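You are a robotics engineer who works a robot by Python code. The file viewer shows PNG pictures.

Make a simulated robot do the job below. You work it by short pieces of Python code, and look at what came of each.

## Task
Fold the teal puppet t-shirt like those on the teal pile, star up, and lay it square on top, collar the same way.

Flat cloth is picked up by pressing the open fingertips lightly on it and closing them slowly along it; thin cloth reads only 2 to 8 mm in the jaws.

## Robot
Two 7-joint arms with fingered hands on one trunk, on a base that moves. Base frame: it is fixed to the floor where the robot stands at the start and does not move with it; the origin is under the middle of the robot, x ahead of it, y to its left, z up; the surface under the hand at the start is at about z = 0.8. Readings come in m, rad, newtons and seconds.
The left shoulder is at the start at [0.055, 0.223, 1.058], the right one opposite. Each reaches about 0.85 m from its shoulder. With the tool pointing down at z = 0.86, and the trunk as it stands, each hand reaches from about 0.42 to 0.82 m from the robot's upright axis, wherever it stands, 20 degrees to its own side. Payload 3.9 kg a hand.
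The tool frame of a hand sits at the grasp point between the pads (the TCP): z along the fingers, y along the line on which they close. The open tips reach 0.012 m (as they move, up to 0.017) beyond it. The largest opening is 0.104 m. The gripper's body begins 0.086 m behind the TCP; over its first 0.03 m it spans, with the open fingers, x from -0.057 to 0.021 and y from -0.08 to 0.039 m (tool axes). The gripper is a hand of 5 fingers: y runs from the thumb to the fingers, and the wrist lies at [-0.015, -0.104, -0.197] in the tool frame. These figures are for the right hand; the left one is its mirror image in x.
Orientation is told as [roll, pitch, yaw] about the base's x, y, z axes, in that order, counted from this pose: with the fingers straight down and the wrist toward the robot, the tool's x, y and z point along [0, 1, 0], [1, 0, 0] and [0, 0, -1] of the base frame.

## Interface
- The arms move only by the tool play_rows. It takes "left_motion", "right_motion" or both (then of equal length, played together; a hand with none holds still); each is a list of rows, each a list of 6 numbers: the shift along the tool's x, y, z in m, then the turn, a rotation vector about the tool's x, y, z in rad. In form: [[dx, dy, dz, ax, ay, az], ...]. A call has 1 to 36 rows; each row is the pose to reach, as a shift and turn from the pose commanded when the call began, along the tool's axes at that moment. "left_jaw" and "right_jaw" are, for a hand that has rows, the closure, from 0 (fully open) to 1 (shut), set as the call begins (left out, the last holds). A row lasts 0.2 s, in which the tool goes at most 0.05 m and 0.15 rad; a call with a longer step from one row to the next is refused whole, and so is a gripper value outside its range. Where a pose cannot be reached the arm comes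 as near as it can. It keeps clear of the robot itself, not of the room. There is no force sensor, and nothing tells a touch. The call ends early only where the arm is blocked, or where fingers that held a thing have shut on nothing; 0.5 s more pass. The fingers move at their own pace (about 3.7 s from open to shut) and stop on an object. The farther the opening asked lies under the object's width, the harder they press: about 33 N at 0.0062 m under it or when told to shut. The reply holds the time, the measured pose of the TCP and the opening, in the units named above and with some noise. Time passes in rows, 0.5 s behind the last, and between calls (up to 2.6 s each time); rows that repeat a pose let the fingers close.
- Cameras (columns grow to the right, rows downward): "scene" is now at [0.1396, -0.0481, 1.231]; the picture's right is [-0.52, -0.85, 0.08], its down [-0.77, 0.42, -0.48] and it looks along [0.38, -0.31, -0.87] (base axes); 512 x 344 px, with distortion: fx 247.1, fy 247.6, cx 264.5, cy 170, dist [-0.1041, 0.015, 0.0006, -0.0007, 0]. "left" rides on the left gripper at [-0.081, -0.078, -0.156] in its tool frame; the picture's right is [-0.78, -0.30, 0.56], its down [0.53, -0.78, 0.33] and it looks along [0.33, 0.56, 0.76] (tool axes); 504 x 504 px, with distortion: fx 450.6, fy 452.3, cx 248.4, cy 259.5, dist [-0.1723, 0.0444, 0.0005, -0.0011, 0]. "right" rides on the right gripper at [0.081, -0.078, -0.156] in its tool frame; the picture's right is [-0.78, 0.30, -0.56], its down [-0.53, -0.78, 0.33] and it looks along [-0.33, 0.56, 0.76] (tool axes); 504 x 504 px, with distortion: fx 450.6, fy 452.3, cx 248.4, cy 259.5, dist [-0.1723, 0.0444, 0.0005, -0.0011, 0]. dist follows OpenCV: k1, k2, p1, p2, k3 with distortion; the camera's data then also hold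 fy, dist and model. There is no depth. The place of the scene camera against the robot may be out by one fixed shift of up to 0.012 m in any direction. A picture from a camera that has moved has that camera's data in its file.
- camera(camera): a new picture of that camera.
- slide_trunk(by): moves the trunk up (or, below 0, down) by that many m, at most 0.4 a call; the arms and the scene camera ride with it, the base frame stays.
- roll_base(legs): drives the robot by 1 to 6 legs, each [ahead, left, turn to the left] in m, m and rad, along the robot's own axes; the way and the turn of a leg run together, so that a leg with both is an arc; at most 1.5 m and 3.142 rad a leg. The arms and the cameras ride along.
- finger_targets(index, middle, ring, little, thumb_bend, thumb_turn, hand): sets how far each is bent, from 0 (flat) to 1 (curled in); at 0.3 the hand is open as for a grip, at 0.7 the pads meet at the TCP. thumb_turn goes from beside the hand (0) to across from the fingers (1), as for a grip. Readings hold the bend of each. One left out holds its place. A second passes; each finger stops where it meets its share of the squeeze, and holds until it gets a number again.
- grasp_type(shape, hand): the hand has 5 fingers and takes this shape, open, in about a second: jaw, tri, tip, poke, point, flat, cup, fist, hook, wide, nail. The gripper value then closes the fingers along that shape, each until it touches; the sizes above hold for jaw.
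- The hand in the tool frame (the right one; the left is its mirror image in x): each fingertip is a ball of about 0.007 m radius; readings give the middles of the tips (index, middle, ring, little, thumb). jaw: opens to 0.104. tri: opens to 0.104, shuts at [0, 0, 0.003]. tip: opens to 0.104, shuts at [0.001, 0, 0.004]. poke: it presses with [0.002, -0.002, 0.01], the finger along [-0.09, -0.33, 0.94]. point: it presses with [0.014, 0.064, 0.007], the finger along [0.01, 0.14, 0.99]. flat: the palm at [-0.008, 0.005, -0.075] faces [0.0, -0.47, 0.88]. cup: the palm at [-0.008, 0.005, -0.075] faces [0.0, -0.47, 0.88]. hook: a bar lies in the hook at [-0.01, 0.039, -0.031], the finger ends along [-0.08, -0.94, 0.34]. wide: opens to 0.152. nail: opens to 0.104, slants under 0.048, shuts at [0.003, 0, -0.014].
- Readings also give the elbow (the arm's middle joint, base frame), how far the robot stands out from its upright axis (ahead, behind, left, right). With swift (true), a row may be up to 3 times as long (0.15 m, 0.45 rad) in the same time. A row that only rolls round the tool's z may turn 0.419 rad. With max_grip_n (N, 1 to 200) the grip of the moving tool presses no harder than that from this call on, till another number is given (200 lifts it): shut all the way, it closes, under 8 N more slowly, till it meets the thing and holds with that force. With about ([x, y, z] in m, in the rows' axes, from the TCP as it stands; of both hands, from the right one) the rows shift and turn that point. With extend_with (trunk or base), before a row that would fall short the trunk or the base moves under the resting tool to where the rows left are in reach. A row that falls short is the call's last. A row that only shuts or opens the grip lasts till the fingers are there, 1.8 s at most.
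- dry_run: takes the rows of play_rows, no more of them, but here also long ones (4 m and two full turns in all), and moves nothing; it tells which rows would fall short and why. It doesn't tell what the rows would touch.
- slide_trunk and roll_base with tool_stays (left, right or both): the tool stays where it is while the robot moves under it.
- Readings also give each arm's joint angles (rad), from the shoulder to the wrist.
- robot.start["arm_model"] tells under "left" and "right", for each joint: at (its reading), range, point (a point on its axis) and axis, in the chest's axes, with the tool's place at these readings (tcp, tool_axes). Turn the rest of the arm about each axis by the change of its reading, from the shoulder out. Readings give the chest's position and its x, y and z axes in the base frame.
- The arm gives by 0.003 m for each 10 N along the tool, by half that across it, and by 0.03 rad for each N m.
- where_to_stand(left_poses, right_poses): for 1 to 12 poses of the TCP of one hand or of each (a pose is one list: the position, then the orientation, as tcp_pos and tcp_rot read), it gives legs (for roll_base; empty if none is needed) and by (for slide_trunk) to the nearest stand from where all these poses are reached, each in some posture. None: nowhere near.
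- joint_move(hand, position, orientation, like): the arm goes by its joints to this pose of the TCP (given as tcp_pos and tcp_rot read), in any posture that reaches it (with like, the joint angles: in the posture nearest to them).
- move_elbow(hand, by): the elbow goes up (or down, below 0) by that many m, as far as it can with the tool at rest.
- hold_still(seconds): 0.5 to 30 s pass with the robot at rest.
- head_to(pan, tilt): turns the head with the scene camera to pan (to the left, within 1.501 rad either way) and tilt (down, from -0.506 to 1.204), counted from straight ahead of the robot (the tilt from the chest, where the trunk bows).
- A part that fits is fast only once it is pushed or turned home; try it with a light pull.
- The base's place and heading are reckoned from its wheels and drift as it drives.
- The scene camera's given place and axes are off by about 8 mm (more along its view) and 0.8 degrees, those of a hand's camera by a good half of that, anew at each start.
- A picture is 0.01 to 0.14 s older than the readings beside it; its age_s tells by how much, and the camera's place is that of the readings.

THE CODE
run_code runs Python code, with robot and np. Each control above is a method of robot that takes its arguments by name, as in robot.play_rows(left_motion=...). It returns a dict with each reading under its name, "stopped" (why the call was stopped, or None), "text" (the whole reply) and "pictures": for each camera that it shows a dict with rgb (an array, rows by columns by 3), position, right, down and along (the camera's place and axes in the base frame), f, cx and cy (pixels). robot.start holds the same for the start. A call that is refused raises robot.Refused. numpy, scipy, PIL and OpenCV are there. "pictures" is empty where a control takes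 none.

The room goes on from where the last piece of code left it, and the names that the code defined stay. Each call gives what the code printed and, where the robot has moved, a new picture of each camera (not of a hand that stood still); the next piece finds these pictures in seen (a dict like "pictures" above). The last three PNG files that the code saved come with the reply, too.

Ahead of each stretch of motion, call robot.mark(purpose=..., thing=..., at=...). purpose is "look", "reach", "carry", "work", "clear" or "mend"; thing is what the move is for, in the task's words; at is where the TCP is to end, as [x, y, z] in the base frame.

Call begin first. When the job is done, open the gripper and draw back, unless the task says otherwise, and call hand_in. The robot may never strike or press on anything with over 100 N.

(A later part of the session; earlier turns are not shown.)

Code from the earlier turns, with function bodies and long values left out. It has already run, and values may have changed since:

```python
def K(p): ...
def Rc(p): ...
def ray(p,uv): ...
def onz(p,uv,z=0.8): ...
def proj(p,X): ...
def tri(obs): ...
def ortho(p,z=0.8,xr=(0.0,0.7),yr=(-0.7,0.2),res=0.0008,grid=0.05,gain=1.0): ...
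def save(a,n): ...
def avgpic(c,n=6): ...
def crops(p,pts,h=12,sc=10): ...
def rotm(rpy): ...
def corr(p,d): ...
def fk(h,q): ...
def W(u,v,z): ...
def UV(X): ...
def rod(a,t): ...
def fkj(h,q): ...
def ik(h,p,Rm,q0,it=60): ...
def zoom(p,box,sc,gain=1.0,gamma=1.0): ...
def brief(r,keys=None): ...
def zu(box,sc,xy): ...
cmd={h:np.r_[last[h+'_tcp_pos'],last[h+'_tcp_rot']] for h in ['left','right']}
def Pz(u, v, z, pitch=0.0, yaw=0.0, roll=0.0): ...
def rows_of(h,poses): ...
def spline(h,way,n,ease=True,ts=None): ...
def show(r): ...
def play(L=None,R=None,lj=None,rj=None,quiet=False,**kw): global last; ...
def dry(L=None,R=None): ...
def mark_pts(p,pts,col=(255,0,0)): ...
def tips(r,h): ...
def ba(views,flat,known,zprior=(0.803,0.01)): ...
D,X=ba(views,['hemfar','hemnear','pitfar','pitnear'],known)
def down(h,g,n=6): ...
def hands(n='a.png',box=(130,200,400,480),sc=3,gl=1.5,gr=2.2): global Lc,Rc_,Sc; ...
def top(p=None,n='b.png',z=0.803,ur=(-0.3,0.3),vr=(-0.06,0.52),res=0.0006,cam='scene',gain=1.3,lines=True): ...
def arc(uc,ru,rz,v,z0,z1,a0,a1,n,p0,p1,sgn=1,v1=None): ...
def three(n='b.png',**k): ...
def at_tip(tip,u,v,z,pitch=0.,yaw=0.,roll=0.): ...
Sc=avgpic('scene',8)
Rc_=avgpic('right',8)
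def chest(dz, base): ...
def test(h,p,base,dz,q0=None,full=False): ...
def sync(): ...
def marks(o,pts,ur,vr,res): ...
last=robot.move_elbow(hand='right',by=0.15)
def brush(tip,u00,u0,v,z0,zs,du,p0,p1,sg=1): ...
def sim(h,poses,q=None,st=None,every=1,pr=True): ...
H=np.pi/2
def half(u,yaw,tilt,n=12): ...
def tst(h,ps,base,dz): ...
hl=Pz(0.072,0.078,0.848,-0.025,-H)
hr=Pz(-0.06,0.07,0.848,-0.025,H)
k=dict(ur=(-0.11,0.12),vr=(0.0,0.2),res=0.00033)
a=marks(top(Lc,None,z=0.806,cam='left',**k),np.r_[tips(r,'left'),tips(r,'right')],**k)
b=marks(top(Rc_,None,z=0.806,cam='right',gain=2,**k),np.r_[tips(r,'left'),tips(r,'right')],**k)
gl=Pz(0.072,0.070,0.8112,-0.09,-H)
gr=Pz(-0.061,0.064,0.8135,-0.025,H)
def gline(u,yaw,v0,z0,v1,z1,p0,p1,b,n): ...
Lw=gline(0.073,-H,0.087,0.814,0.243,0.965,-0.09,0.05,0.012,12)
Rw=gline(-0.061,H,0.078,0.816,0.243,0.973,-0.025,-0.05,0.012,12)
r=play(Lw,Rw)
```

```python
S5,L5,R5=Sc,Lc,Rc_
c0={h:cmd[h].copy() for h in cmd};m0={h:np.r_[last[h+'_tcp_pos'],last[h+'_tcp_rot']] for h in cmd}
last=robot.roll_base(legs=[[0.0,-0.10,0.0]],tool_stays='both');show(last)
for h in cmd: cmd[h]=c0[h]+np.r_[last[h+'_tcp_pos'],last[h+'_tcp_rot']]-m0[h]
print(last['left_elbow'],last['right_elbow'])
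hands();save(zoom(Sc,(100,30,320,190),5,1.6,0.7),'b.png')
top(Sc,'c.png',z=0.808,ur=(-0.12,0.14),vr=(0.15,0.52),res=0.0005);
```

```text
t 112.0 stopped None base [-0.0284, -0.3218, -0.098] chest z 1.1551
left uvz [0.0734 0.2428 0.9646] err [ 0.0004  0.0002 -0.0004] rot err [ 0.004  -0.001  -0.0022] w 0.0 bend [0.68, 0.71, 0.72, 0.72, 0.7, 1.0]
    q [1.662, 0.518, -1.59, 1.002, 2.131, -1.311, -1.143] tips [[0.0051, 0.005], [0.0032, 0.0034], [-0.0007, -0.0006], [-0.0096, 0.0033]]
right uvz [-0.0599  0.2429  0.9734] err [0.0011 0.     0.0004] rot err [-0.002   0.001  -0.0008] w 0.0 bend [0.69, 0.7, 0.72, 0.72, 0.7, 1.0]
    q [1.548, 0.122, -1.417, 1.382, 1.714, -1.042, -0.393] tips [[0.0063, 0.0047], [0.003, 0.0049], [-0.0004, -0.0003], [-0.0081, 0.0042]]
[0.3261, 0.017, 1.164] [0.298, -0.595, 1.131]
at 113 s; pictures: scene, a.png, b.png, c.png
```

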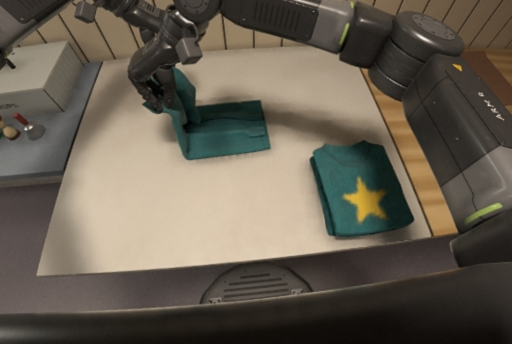

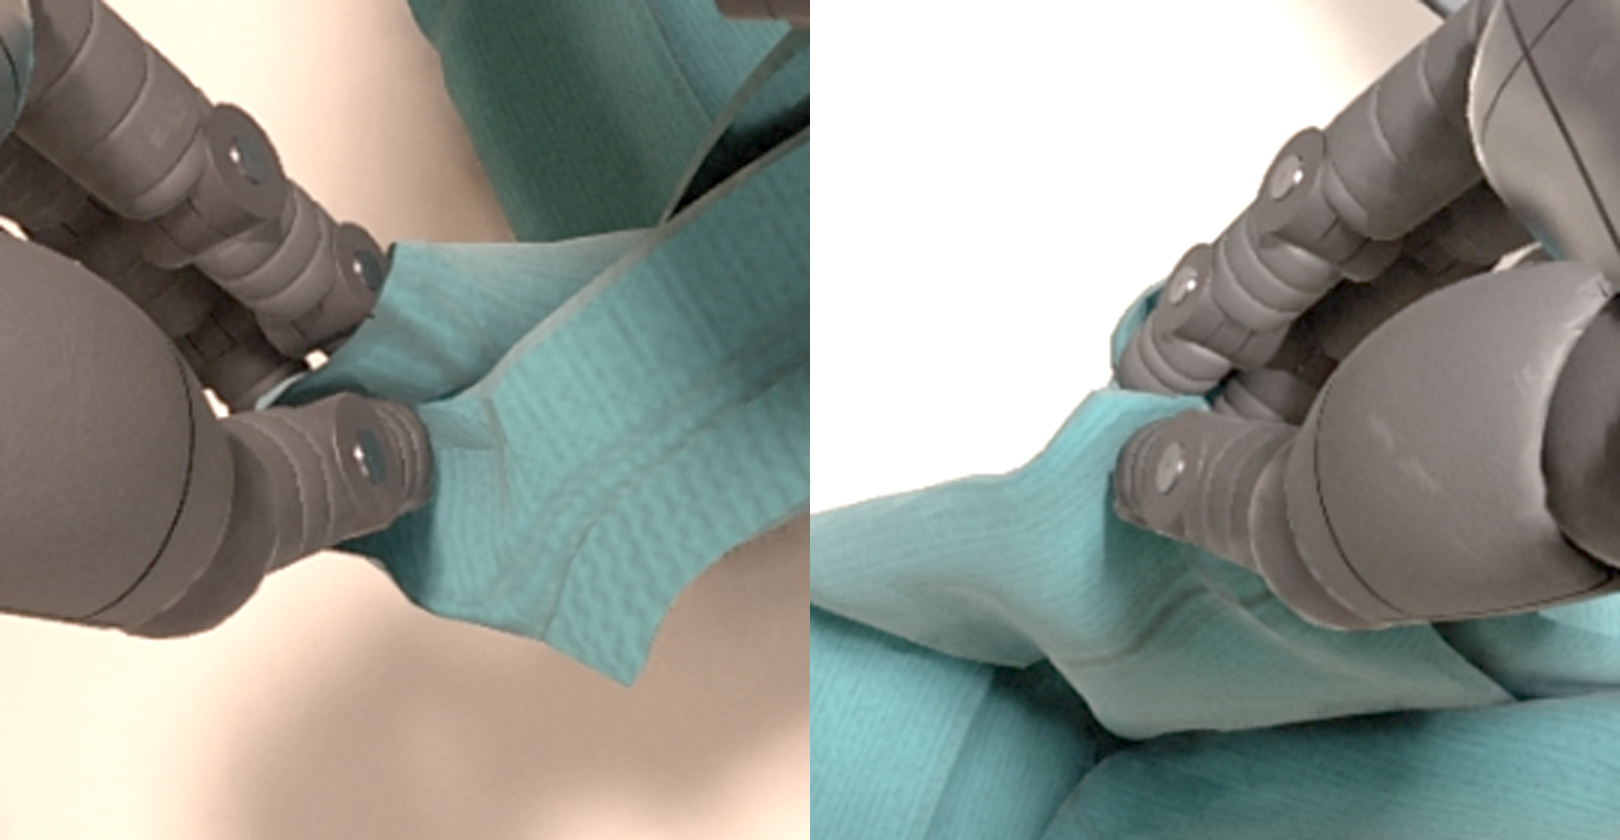

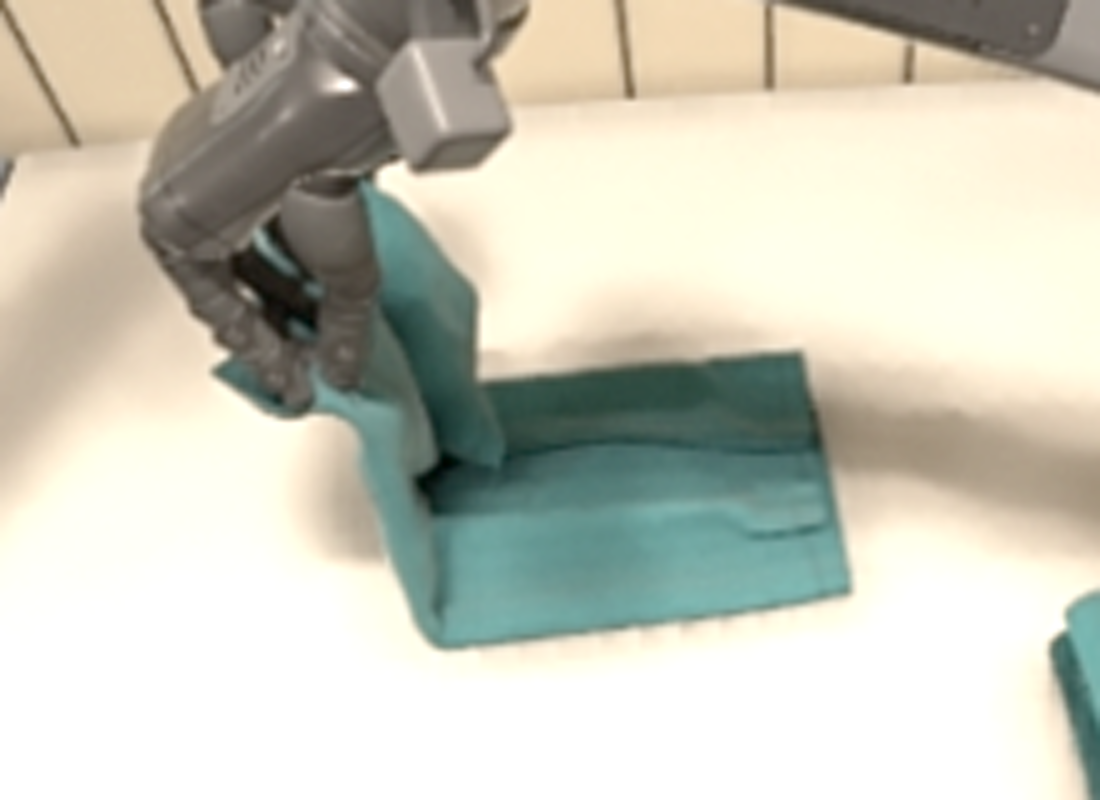

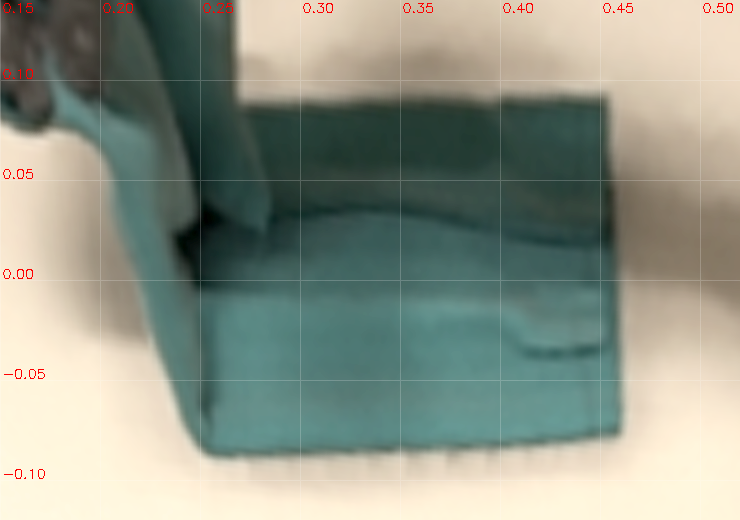

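```python
Lw=gline(0.074,-H,0.243,0.965,0.390,0.842,0.05,0.25,0.016,12);Rw=gline(-0.061,H,0.243,0.973,0.403,0.842,-0.05,-0.25,0.016,12)
sim('right',Rw,every=6);dry(Lw,Rw)
robot.mark(purpose='work',thing='fold the teal t-shirt in half, collar onto the hem',at=list(Lw[-1][:3]))
r=play(Lw,Rw)
print(r['left_elbow'],r['right_elbow'])
hands();save(zoom(Sc,(140,50,320,180),6,1.6,0.7),'b.png')
top(Sc,'c.png',z=0.815,ur=(-0.12,0.14),vr=(0.15,0.52),res=0.0005);
```

```text
right 0 e 0.000 margin 0.57/1 elbow [-0.1678  0.6468  1.1255] wrist [-0.046   0.3716  1.1599] [-0.046   0.3358  1.1181]
right 6 e 0.000 margin 0.87/1 elbow [-0.2056  0.7417  1.07  ] wrist [-0.046   0.4844  1.0816] [-0.046   0.4443  1.0439]
right 11 e 0.000 margin 0.94/3 elbow [-0.2446  0.7808  1.0289] wrist [-0.046   0.5529  1.0073] [-0.046   0.51    0.9729]
every row is in reach
left fingertips at the last pose, as now bent (base frame): [[0.552, -0.375, 0.836], [0.57, -0.375, 0.839], [0.587, -0.373, 0.842], [0.601, -0.381, 0.853], [0.56, -0.363, 0.841]]
right fingertips at the last pose, as now bent (base frame): [[0.419, -0.366, 0.839], [0.436, -0.371, 0.838], [0.452, -0.376, 0.843], [0.467, -0.38, 0.855], [0.424, -0.381, 0.837]]
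t 116.7 stopped None base [-0.0284, -0.3217, -0.098] chest z 1.1547
left uvz [0.0741 0.3924 0.8422] err [-0.0001 -0.0024  0.0002] rot err [ 0.004  -0.     -0.0002] w 0.0 bend [0.68, 0.71, 0.72, 0.72, 0.7, 1.0]
    q [1.513, 0.052, -1.705, 0.698, 1.941, -1.159, -1.007] tips [[0.0051, 0.005], [0.0032, 0.0034], [-0.0007, -0.0006], [-0.0096, 0.0033]]
right uvz [-0.06    0.4041  0.8426] err [ 0.0009 -0.0011  0.0006] rot err [-0.004   0.      0.0022] w 0.0 bend [0.69, 0.7, 0.72, 0.72, 0.7, 1.0]
    q [1.15, 0.602, -1.332, 1.581, 1.845, -0.869, -0.915] tips [[0.0063, 0.0047], [0.003, 0.0049], [-0.0004, -0.0003], [-0.0081, 0.0042]]
[0.343, -0.133, 1.113] [0.209, -0.735, 1.029]
at 117 s; pictures: scene, right, left, a.png, b.png, c.png
```

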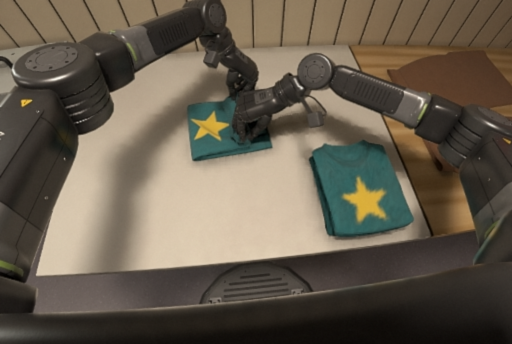

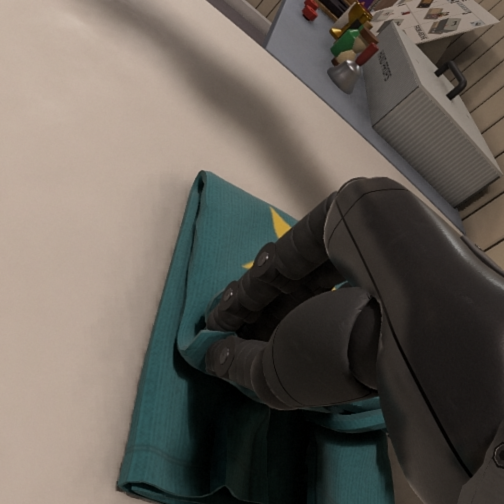

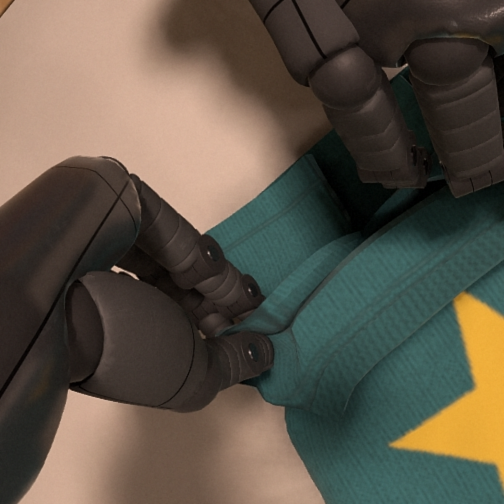

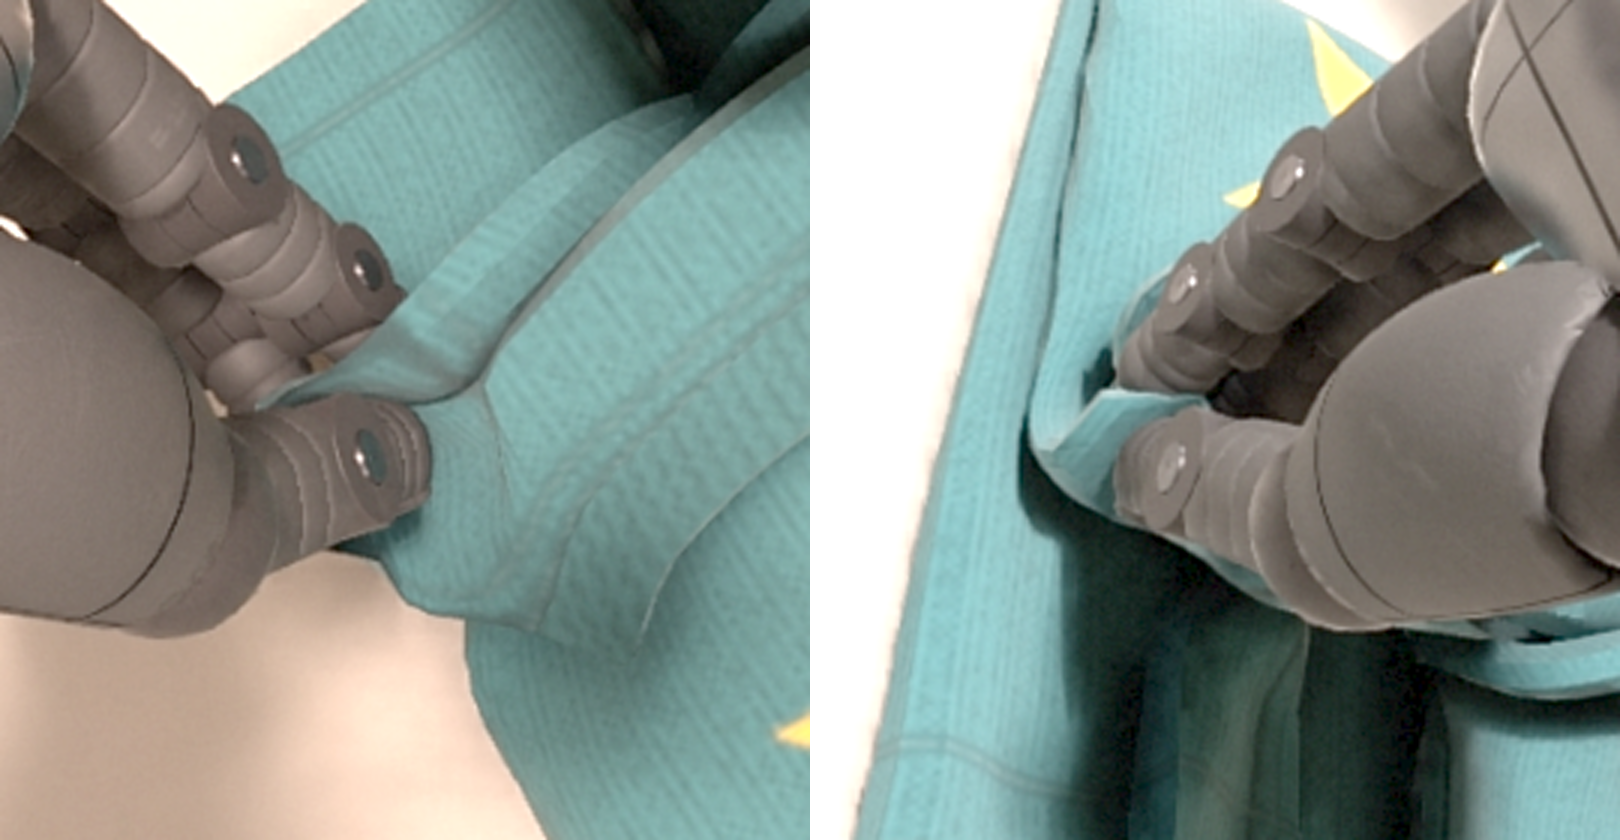

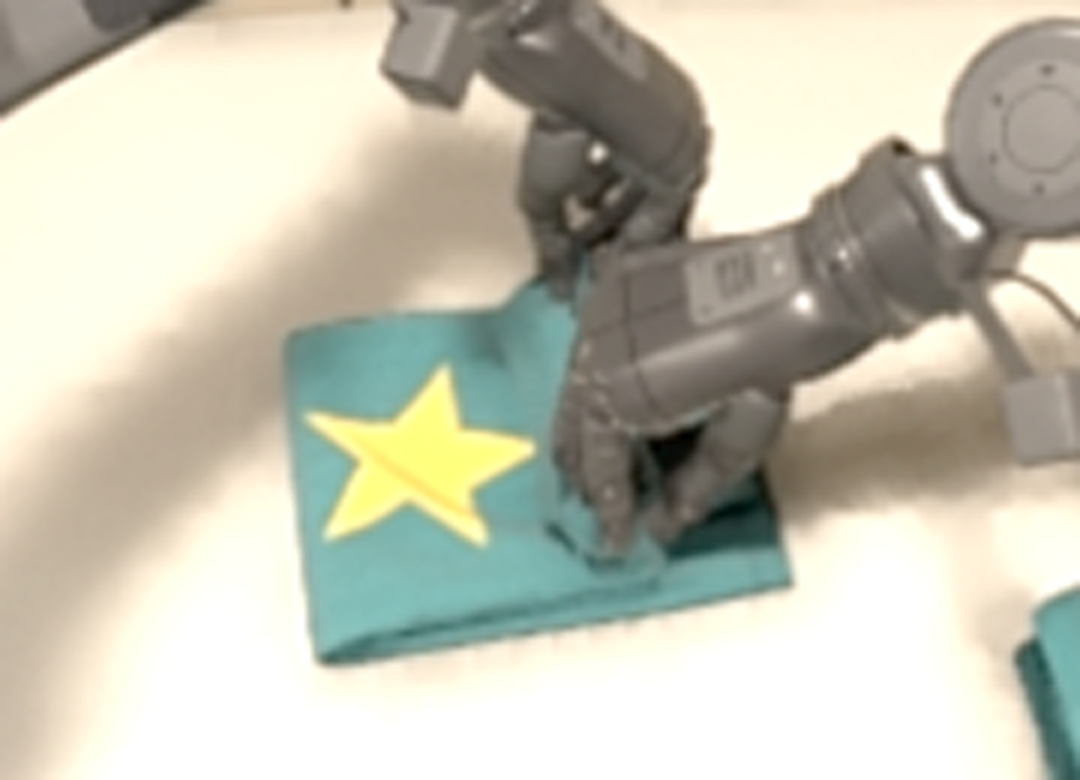

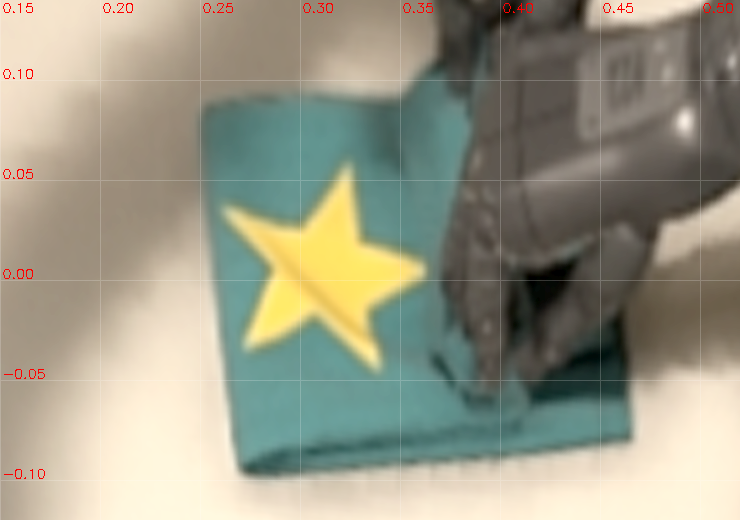

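```python
S6,L6,R6=avgpic('scene',8),Lc,Rc_
k=dict(n=None,z=0.815,ur=(-0.13,0.13),vr=(0.22,0.5),res=0.00047)
save(np.hstack([top(L6,cam='left',**k),top(R6,cam='right',gain=1.8,**k)]),'a.png')
save(zoom(R6,(90,150,330,504),3,2.0,0.7),'b.png')
s6=corr(S6,D['scene']);r6=corr(R6,D['right']);l6=corr(L6,D['left'])
Z=lambda x,y: zu((140,50),6,(x,y))
for n,o in dict(foldnear=[(s6,Z(320,660)),(r6,(203,172))],hemnear=[(s6,Z(793,585)),(r6,(117,490))],starBnear=[(s6,Z(325,542)),(r6,(271,205))],starLnear=[(s6,Z(487,547)),(r6,(241,267))],starT=[(s6,Z(537,447)),(l6,(459,292))],starfar=[(s6,Z(447,364)),(l6,(388,445))]).items():
    Xp,e=tri(o);print(n,UV(Xp)[0],np.round(e,4))
print('collar tip',[UV(onz(l6,(344,413),z))[0] for z in (0.82,0.83,0.84)])
```

```text
foldnear [-0.0926  0.2705  0.8132] [0.0007 0.0007]
hemnear [-0.0747  0.4672  0.8067] [0.0006 0.0006]
starBnear [-0.0446  0.2748  0.8273] [0.0005 0.0005]
starLnear [-0.0544  0.3415  0.8254] [0.0003 0.0003]
starT [-0.0056  0.3657  0.828 ] [0.0011 0.0011]
starfar [0.0468 0.3281 0.8271] [0.0013 0.0013]
collar tip [array([0.0592, 0.3475, 0.82  ]), array([0.0558, 0.3479, 0.83  ]), array([0.0523, 0.3483, 0.84  ])]
at 117 s; pictures: a.png, b.png
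```

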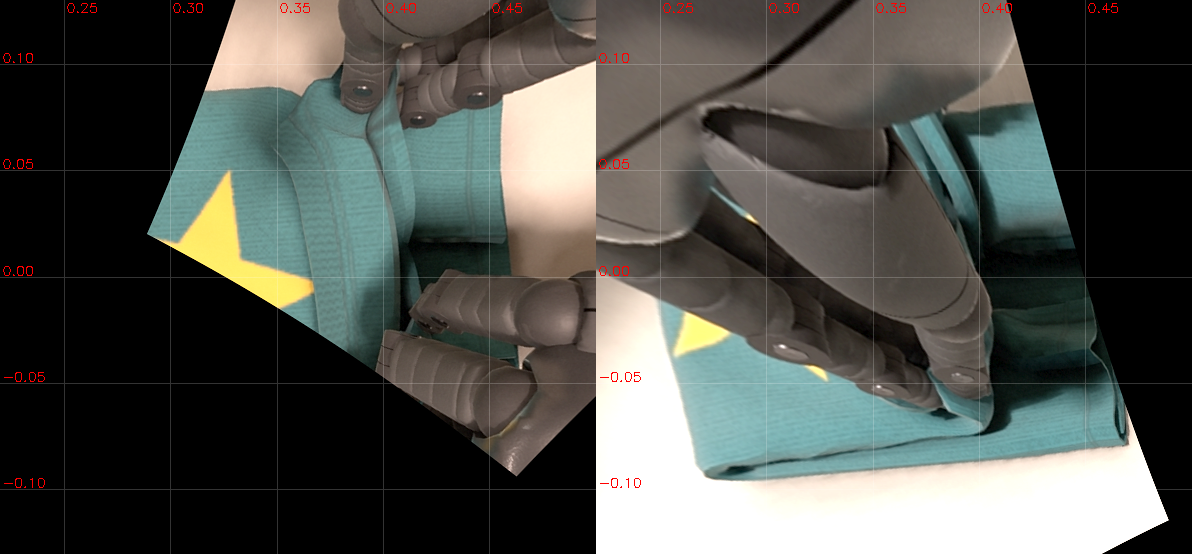

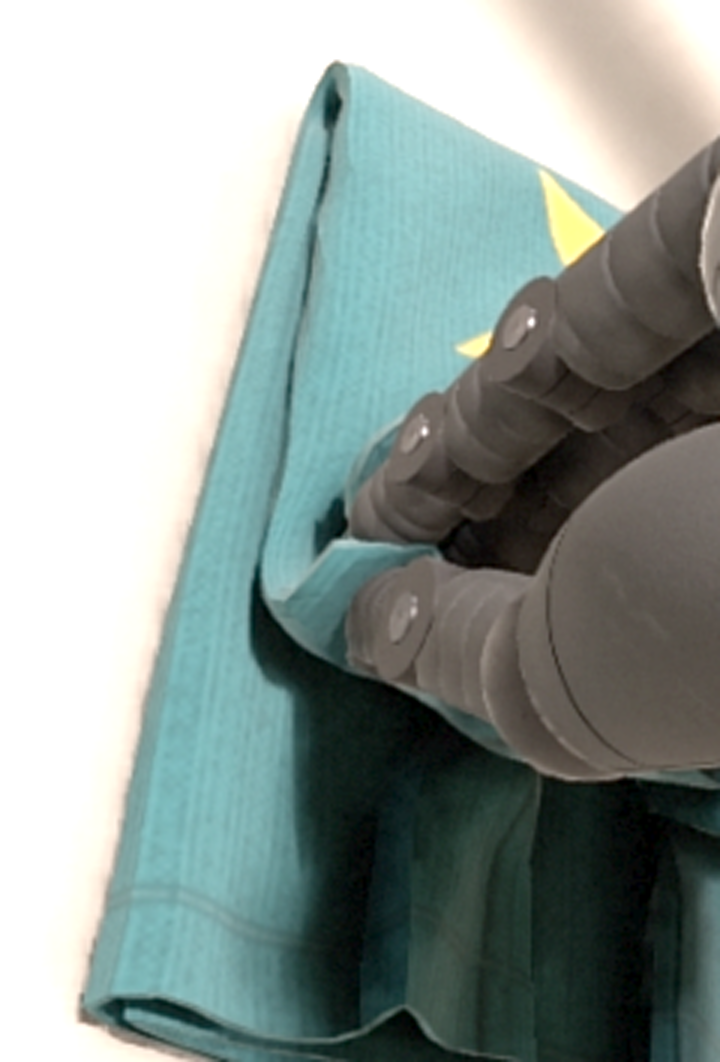

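```python
robot.mark(purpose='clear',thing='shoulders of the teal t-shirt',at=list(W(0.074,0.398,0.848)))
r=play(spline('left',[Pz(0.074,0.398,0.848,0.15,-H)],6),spline('right',[Pz(-0.061,0.410,0.848,-0.15,H)],6),lj=0.68,rj=0.68)
print(UV(tips(r,'left')),UV(tips(r,'right')))
hands()
k=dict(n=None,z=0.828,ur=(-0.13,0.13),vr=(0.22,0.5),res=0.00047)
save(np.hstack([top(Lc,cam='left',**k),top(Rc_,cam='right',gain=1.8,**k)]),'b.png')
```

```text
t 118.4 stopped None base [-0.0284, -0.3217, -0.098] chest z 1.1547
left uvz [0.0746 0.4002 0.8475] err [ 0.0005 -0.0022 -0.0005] rot err [ 0.      0.007  -0.0022] w 0.0339 bend [0.57, 0.58, 0.57, 0.57, 0.57, 1.0]
    q [1.494, 0.086, -1.649, 0.719, 1.974, -1.134, -1.044] tips [[0.0236, 0.0038], [0.0229, 0.0035], [0.0236, 0.0001], [-0.0249, 0.0029]]
right uvz [-0.0595  0.4118  0.8479] err [ 0.0014 -0.002  -0.0001] rot err [-0.002  -0.002   0.0032] w 0.0347 bend [0.57, 0.57, 0.58, 0.57, 0.56, 1.0]
    q [1.216, 0.595, -1.374, 1.599, 1.777, -0.918, -0.81] tips [[0.0237, 0.0041], [0.0243, 0.0034], [0.0237, -0.0001], [-0.0251, 0.0029]]
[[0.0682 0.4229 0.8401]
 [0.0854 0.4223 0.8405]
 [0.1018 0.4235 0.8437]
 [0.1169 0.4277 0.8558]
 [0.0746 0.3751 0.8485]] [[-0.0658  0.3878  0.8474]
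 [-0.0484  0.3873  0.8482]
 [-0.0313  0.3884  0.8516]
 [-0.0168  0.3877  0.8644]
 [-0.0595  0.4362  0.8412]]
at 118 s; pictures: scene, right, left, a.png, b.png
```

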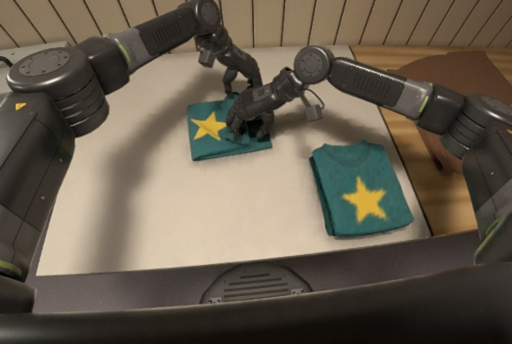

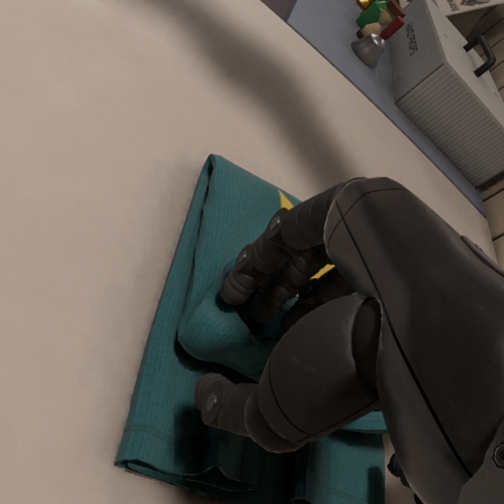

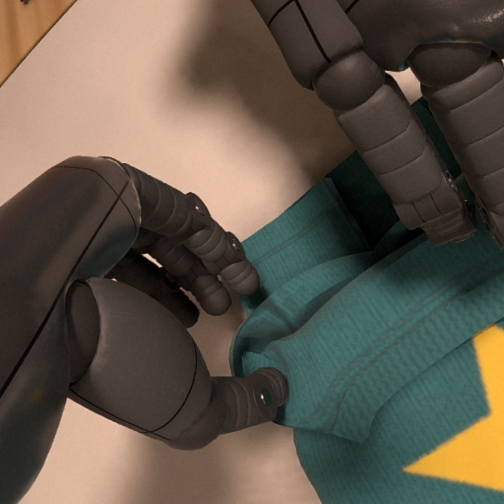

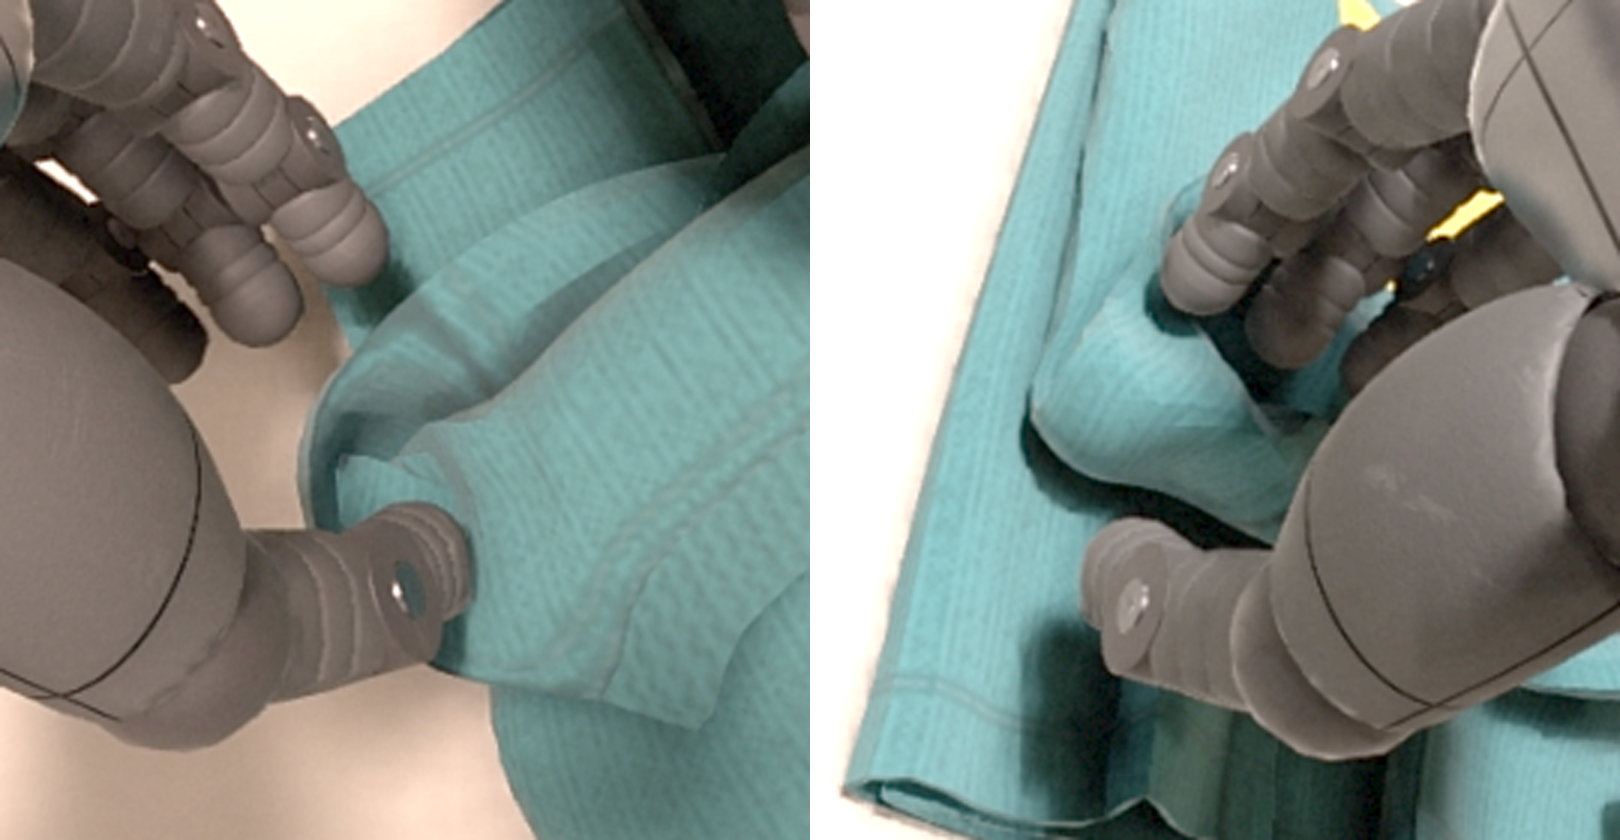

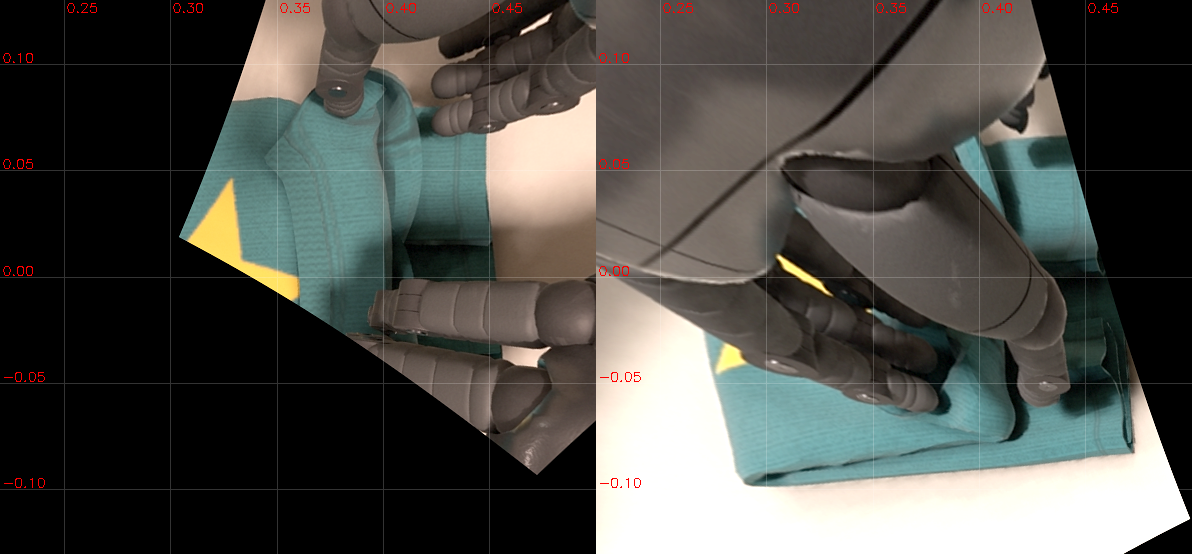

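```python
tl=np.array(last['left_fingertips'][4]);tr=np.mean(last['right_fingertips'][:2],0)
def brushv(tip,yaw,s0,s1,z1,dv,p0,p1):
    s0=np.array(s0);s1=np.array(s1);out=[]
    for f in np.arange(1,5)/4:
        g=min(1,1.5*f);out.append(at_tip(tip,*(s0+(s1-s0)*[g,g,f**1.7]),p0+(p1-p0)*f,yaw))
    out+=[at_tip(tip,s1[0],s1[1]+dv*f,s1[2]+(z1-s1[2])*f,p1,yaw) for f in np.arange(1,10)/9]
    out+=[at_tip(tip,s1[0],s1[1]+dv+a,z1+b,p1,yaw) for a,b in [(0.005,0.008),(0.008,0.025),(0.008,0.045),(0.008,0.06)]]
    return out
Lw=brushv(tl,-H,(0.074,0.373,0.849),(0.056,0.360,0.8355),0.829,0.098,0.15,-0.15)
Rw=brushv(tr,H,(-0.058,0.386,0.848),(-0.05,0.376,0.8355),0.829,0.088,-0.15,0.15)
dry(Lw,Rw);sim('right',Rw,every=8)
robot.mark(purpose='work',thing='smooth the collar of the teal t-shirt',at=list(Lw[-1][:3]))
r=play(Lw,Rw)
print(r['left_elbow'],r['right_elbow'])
hands()
k=dict(n=None,z=0.822,ur=(-0.13,0.13),vr=(0.24,0.52),res=0.00055)
save(np.hstack([top(Lc,cam='left',**k),top(Rc_,cam='right',gain=1.8,**k),top(Sc,**k)]),'b.png')
```

```text
every row is in reach
left fingertips at the last pose, as now bent (base frame): [[0.524, -0.494, 0.895], [0.541, -0.495, 0.895], [0.557, -0.496, 0.899], [0.572, -0.498, 0.911], [0.535, -0.446, 0.889]]
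right fingertips at the last pose, as now bent (base frame): [[0.421, -0.443, 0.889], [0.438, -0.444, 0.889], [0.455, -0.445, 0.893], [0.47, -0.442, 0.906], [0.423, -0.492, 0.898]]
right 0 e 0.000 margin 0.93/3 elbow [-0.2233  0.7679  1.0542] wrist [-0.0424  0.5254  1.0376] [-0.0424  0.489   0.9962]
right 8 e 0.000 margin 0.93/5 elbow [-0.2146  0.766   1.0781] wrist [-0.0374  0.5218  1.0498] [-0.0374  0.4956  1.0014]
right 16 e 0.000 margin 0.82/5 elbow [-0.2315  0.8016  1.1064] wrist [-0.0374  0.5689  1.1069] [-0.0374  0.5427  1.0585]
t 122.8 stopped None base [-0.0284, -0.3217, -0.098] chest z 1.1544
left uvz [0.0561 0.4917 0.8949] err [-0.0002 -0.0015 -0.0007] rot err [ 0.002   0.003  -0.0022] w 0.0339 bend [0.57, 0.58, 0.57, 0.57, 0.57, 1.0]
    q [1.484, 0.075, -1.555, 0.824, 2.128, -0.979, -1.045] tips [[0.0236, 0.0038], [0.0229, 0.0035], [0.0236, 0.0001], [-0.0249, 0.0029]]
right uvz [-0.0513  0.4971  0.8967] err [ 0.001  -0.002   0.0004] rot err [-0.002  -0.002   0.0042] w 0.0347 bend [0.57, 0.57, 0.58, 0.57, 0.56, 1.0]
    q [1.449, 0.677, -1.456, 1.644, 1.738, -1.187, -0.691] tips [[0.0237, 0.0041], [0.0243, 0.0034], [0.0237, -0.0001], [-0.0251, 0.0029]]
[0.343, -0.125, 1.107] [0.219, -0.757, 1.108]
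at 123 s; pictures: scene, right, left, a.png, b.png
```

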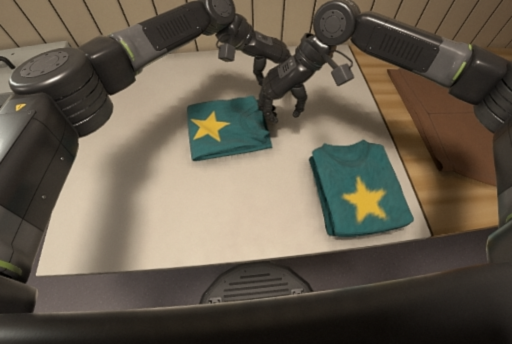

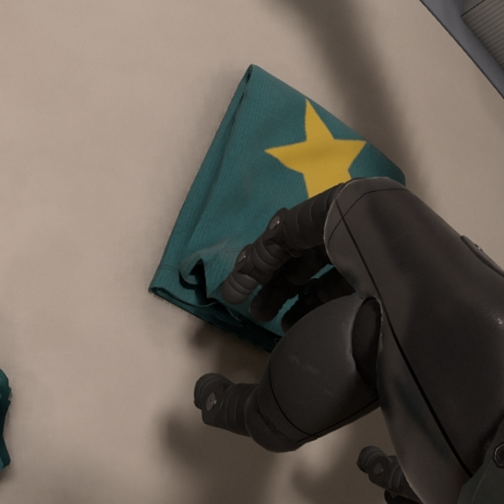

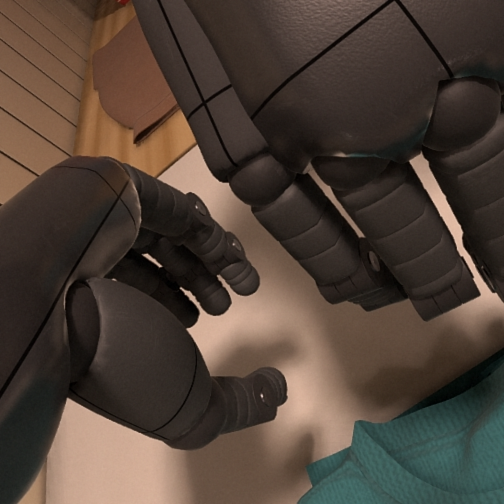

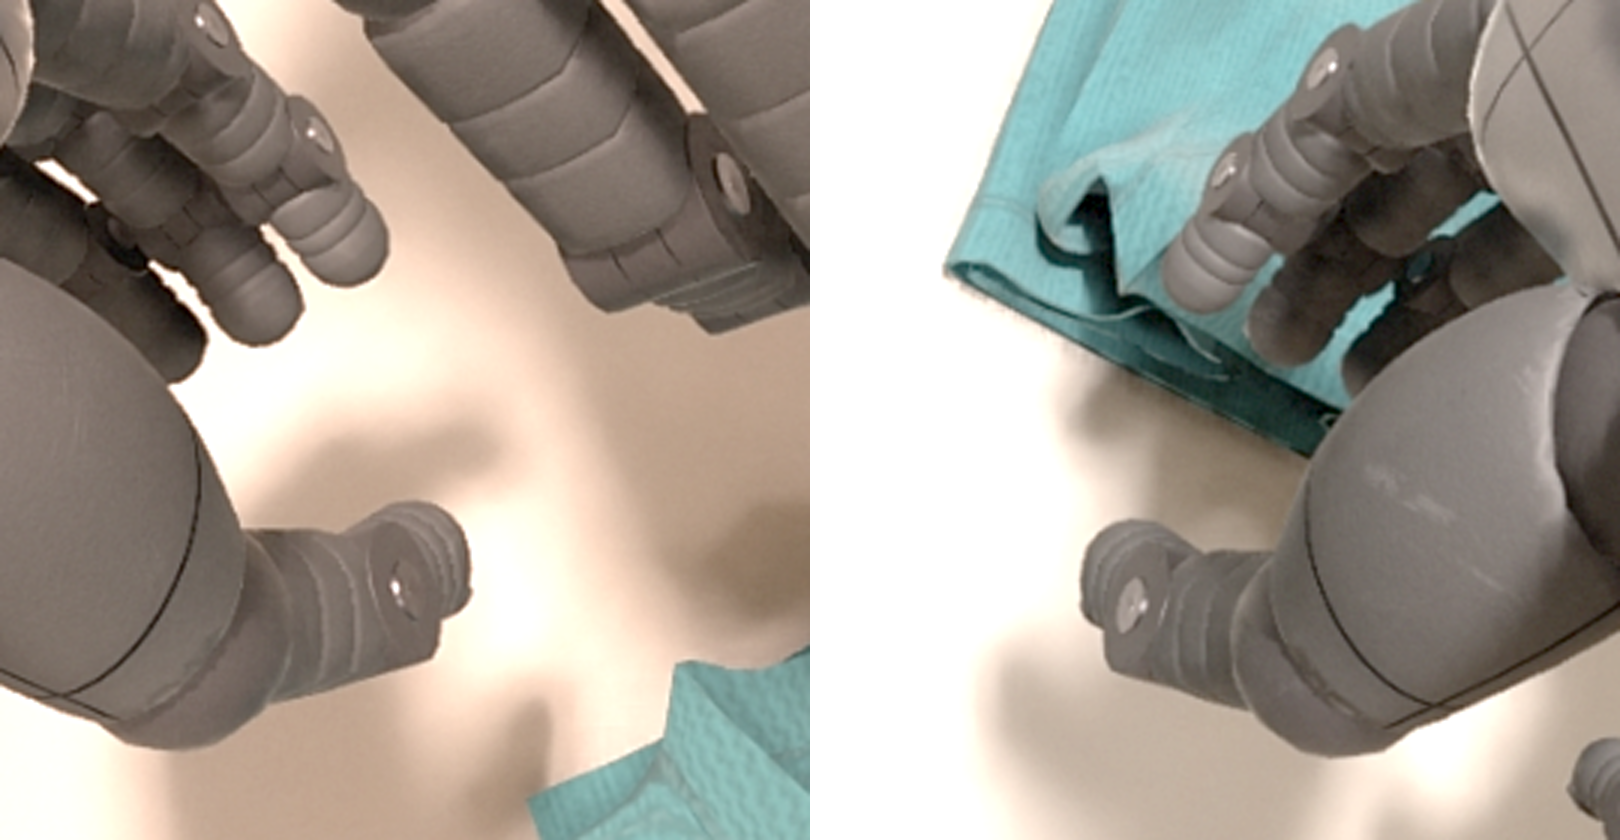

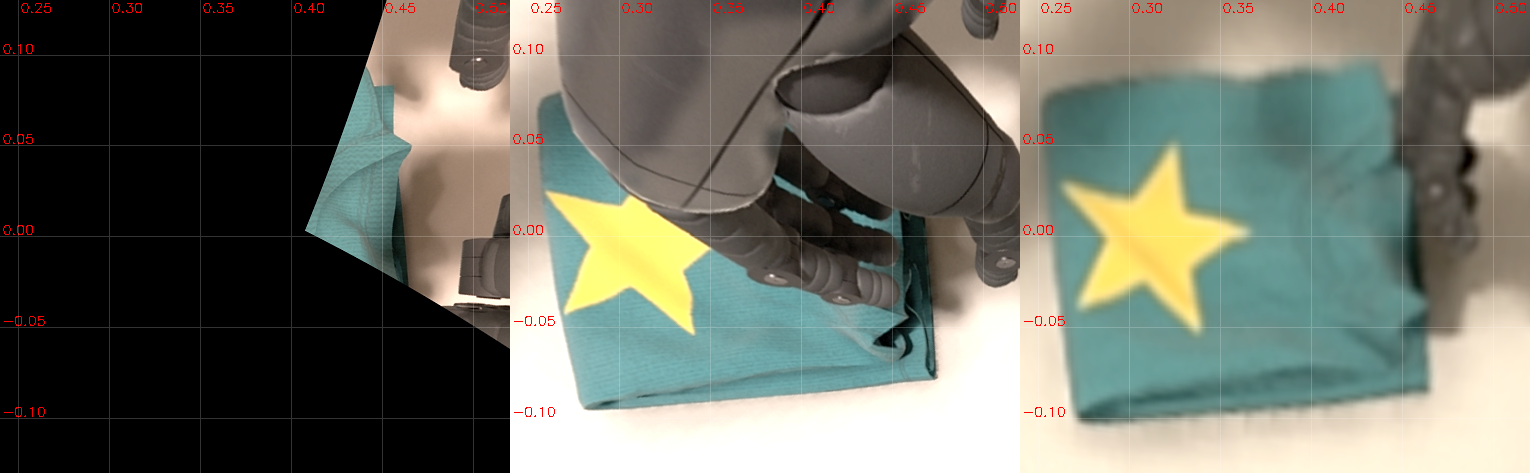

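```python
S7,L7,R7=avgpic('scene',8),avgpic('left',4),avgpic('right',6)
save(zoom(S7,(175,85,295,175),10,1.5,0.7),'a.png')
save(zoom(R7,(130,50,420,370),3,2.0,0.7),'b.png')
save(np.hstack([top(S7,None,z=0.822,ur=(-0.13,0.13),vr=(0.22,0.5),res=0.0005,gain=1.6),top(S7,None,z=0.855,ur=(-0.34,-0.08),vr=(0.5,0.76),res=0.0005,gain=1.6)[:520]]),'c.png')
```

```text
at 123 s; pictures: a.png, b.png, c.png
```

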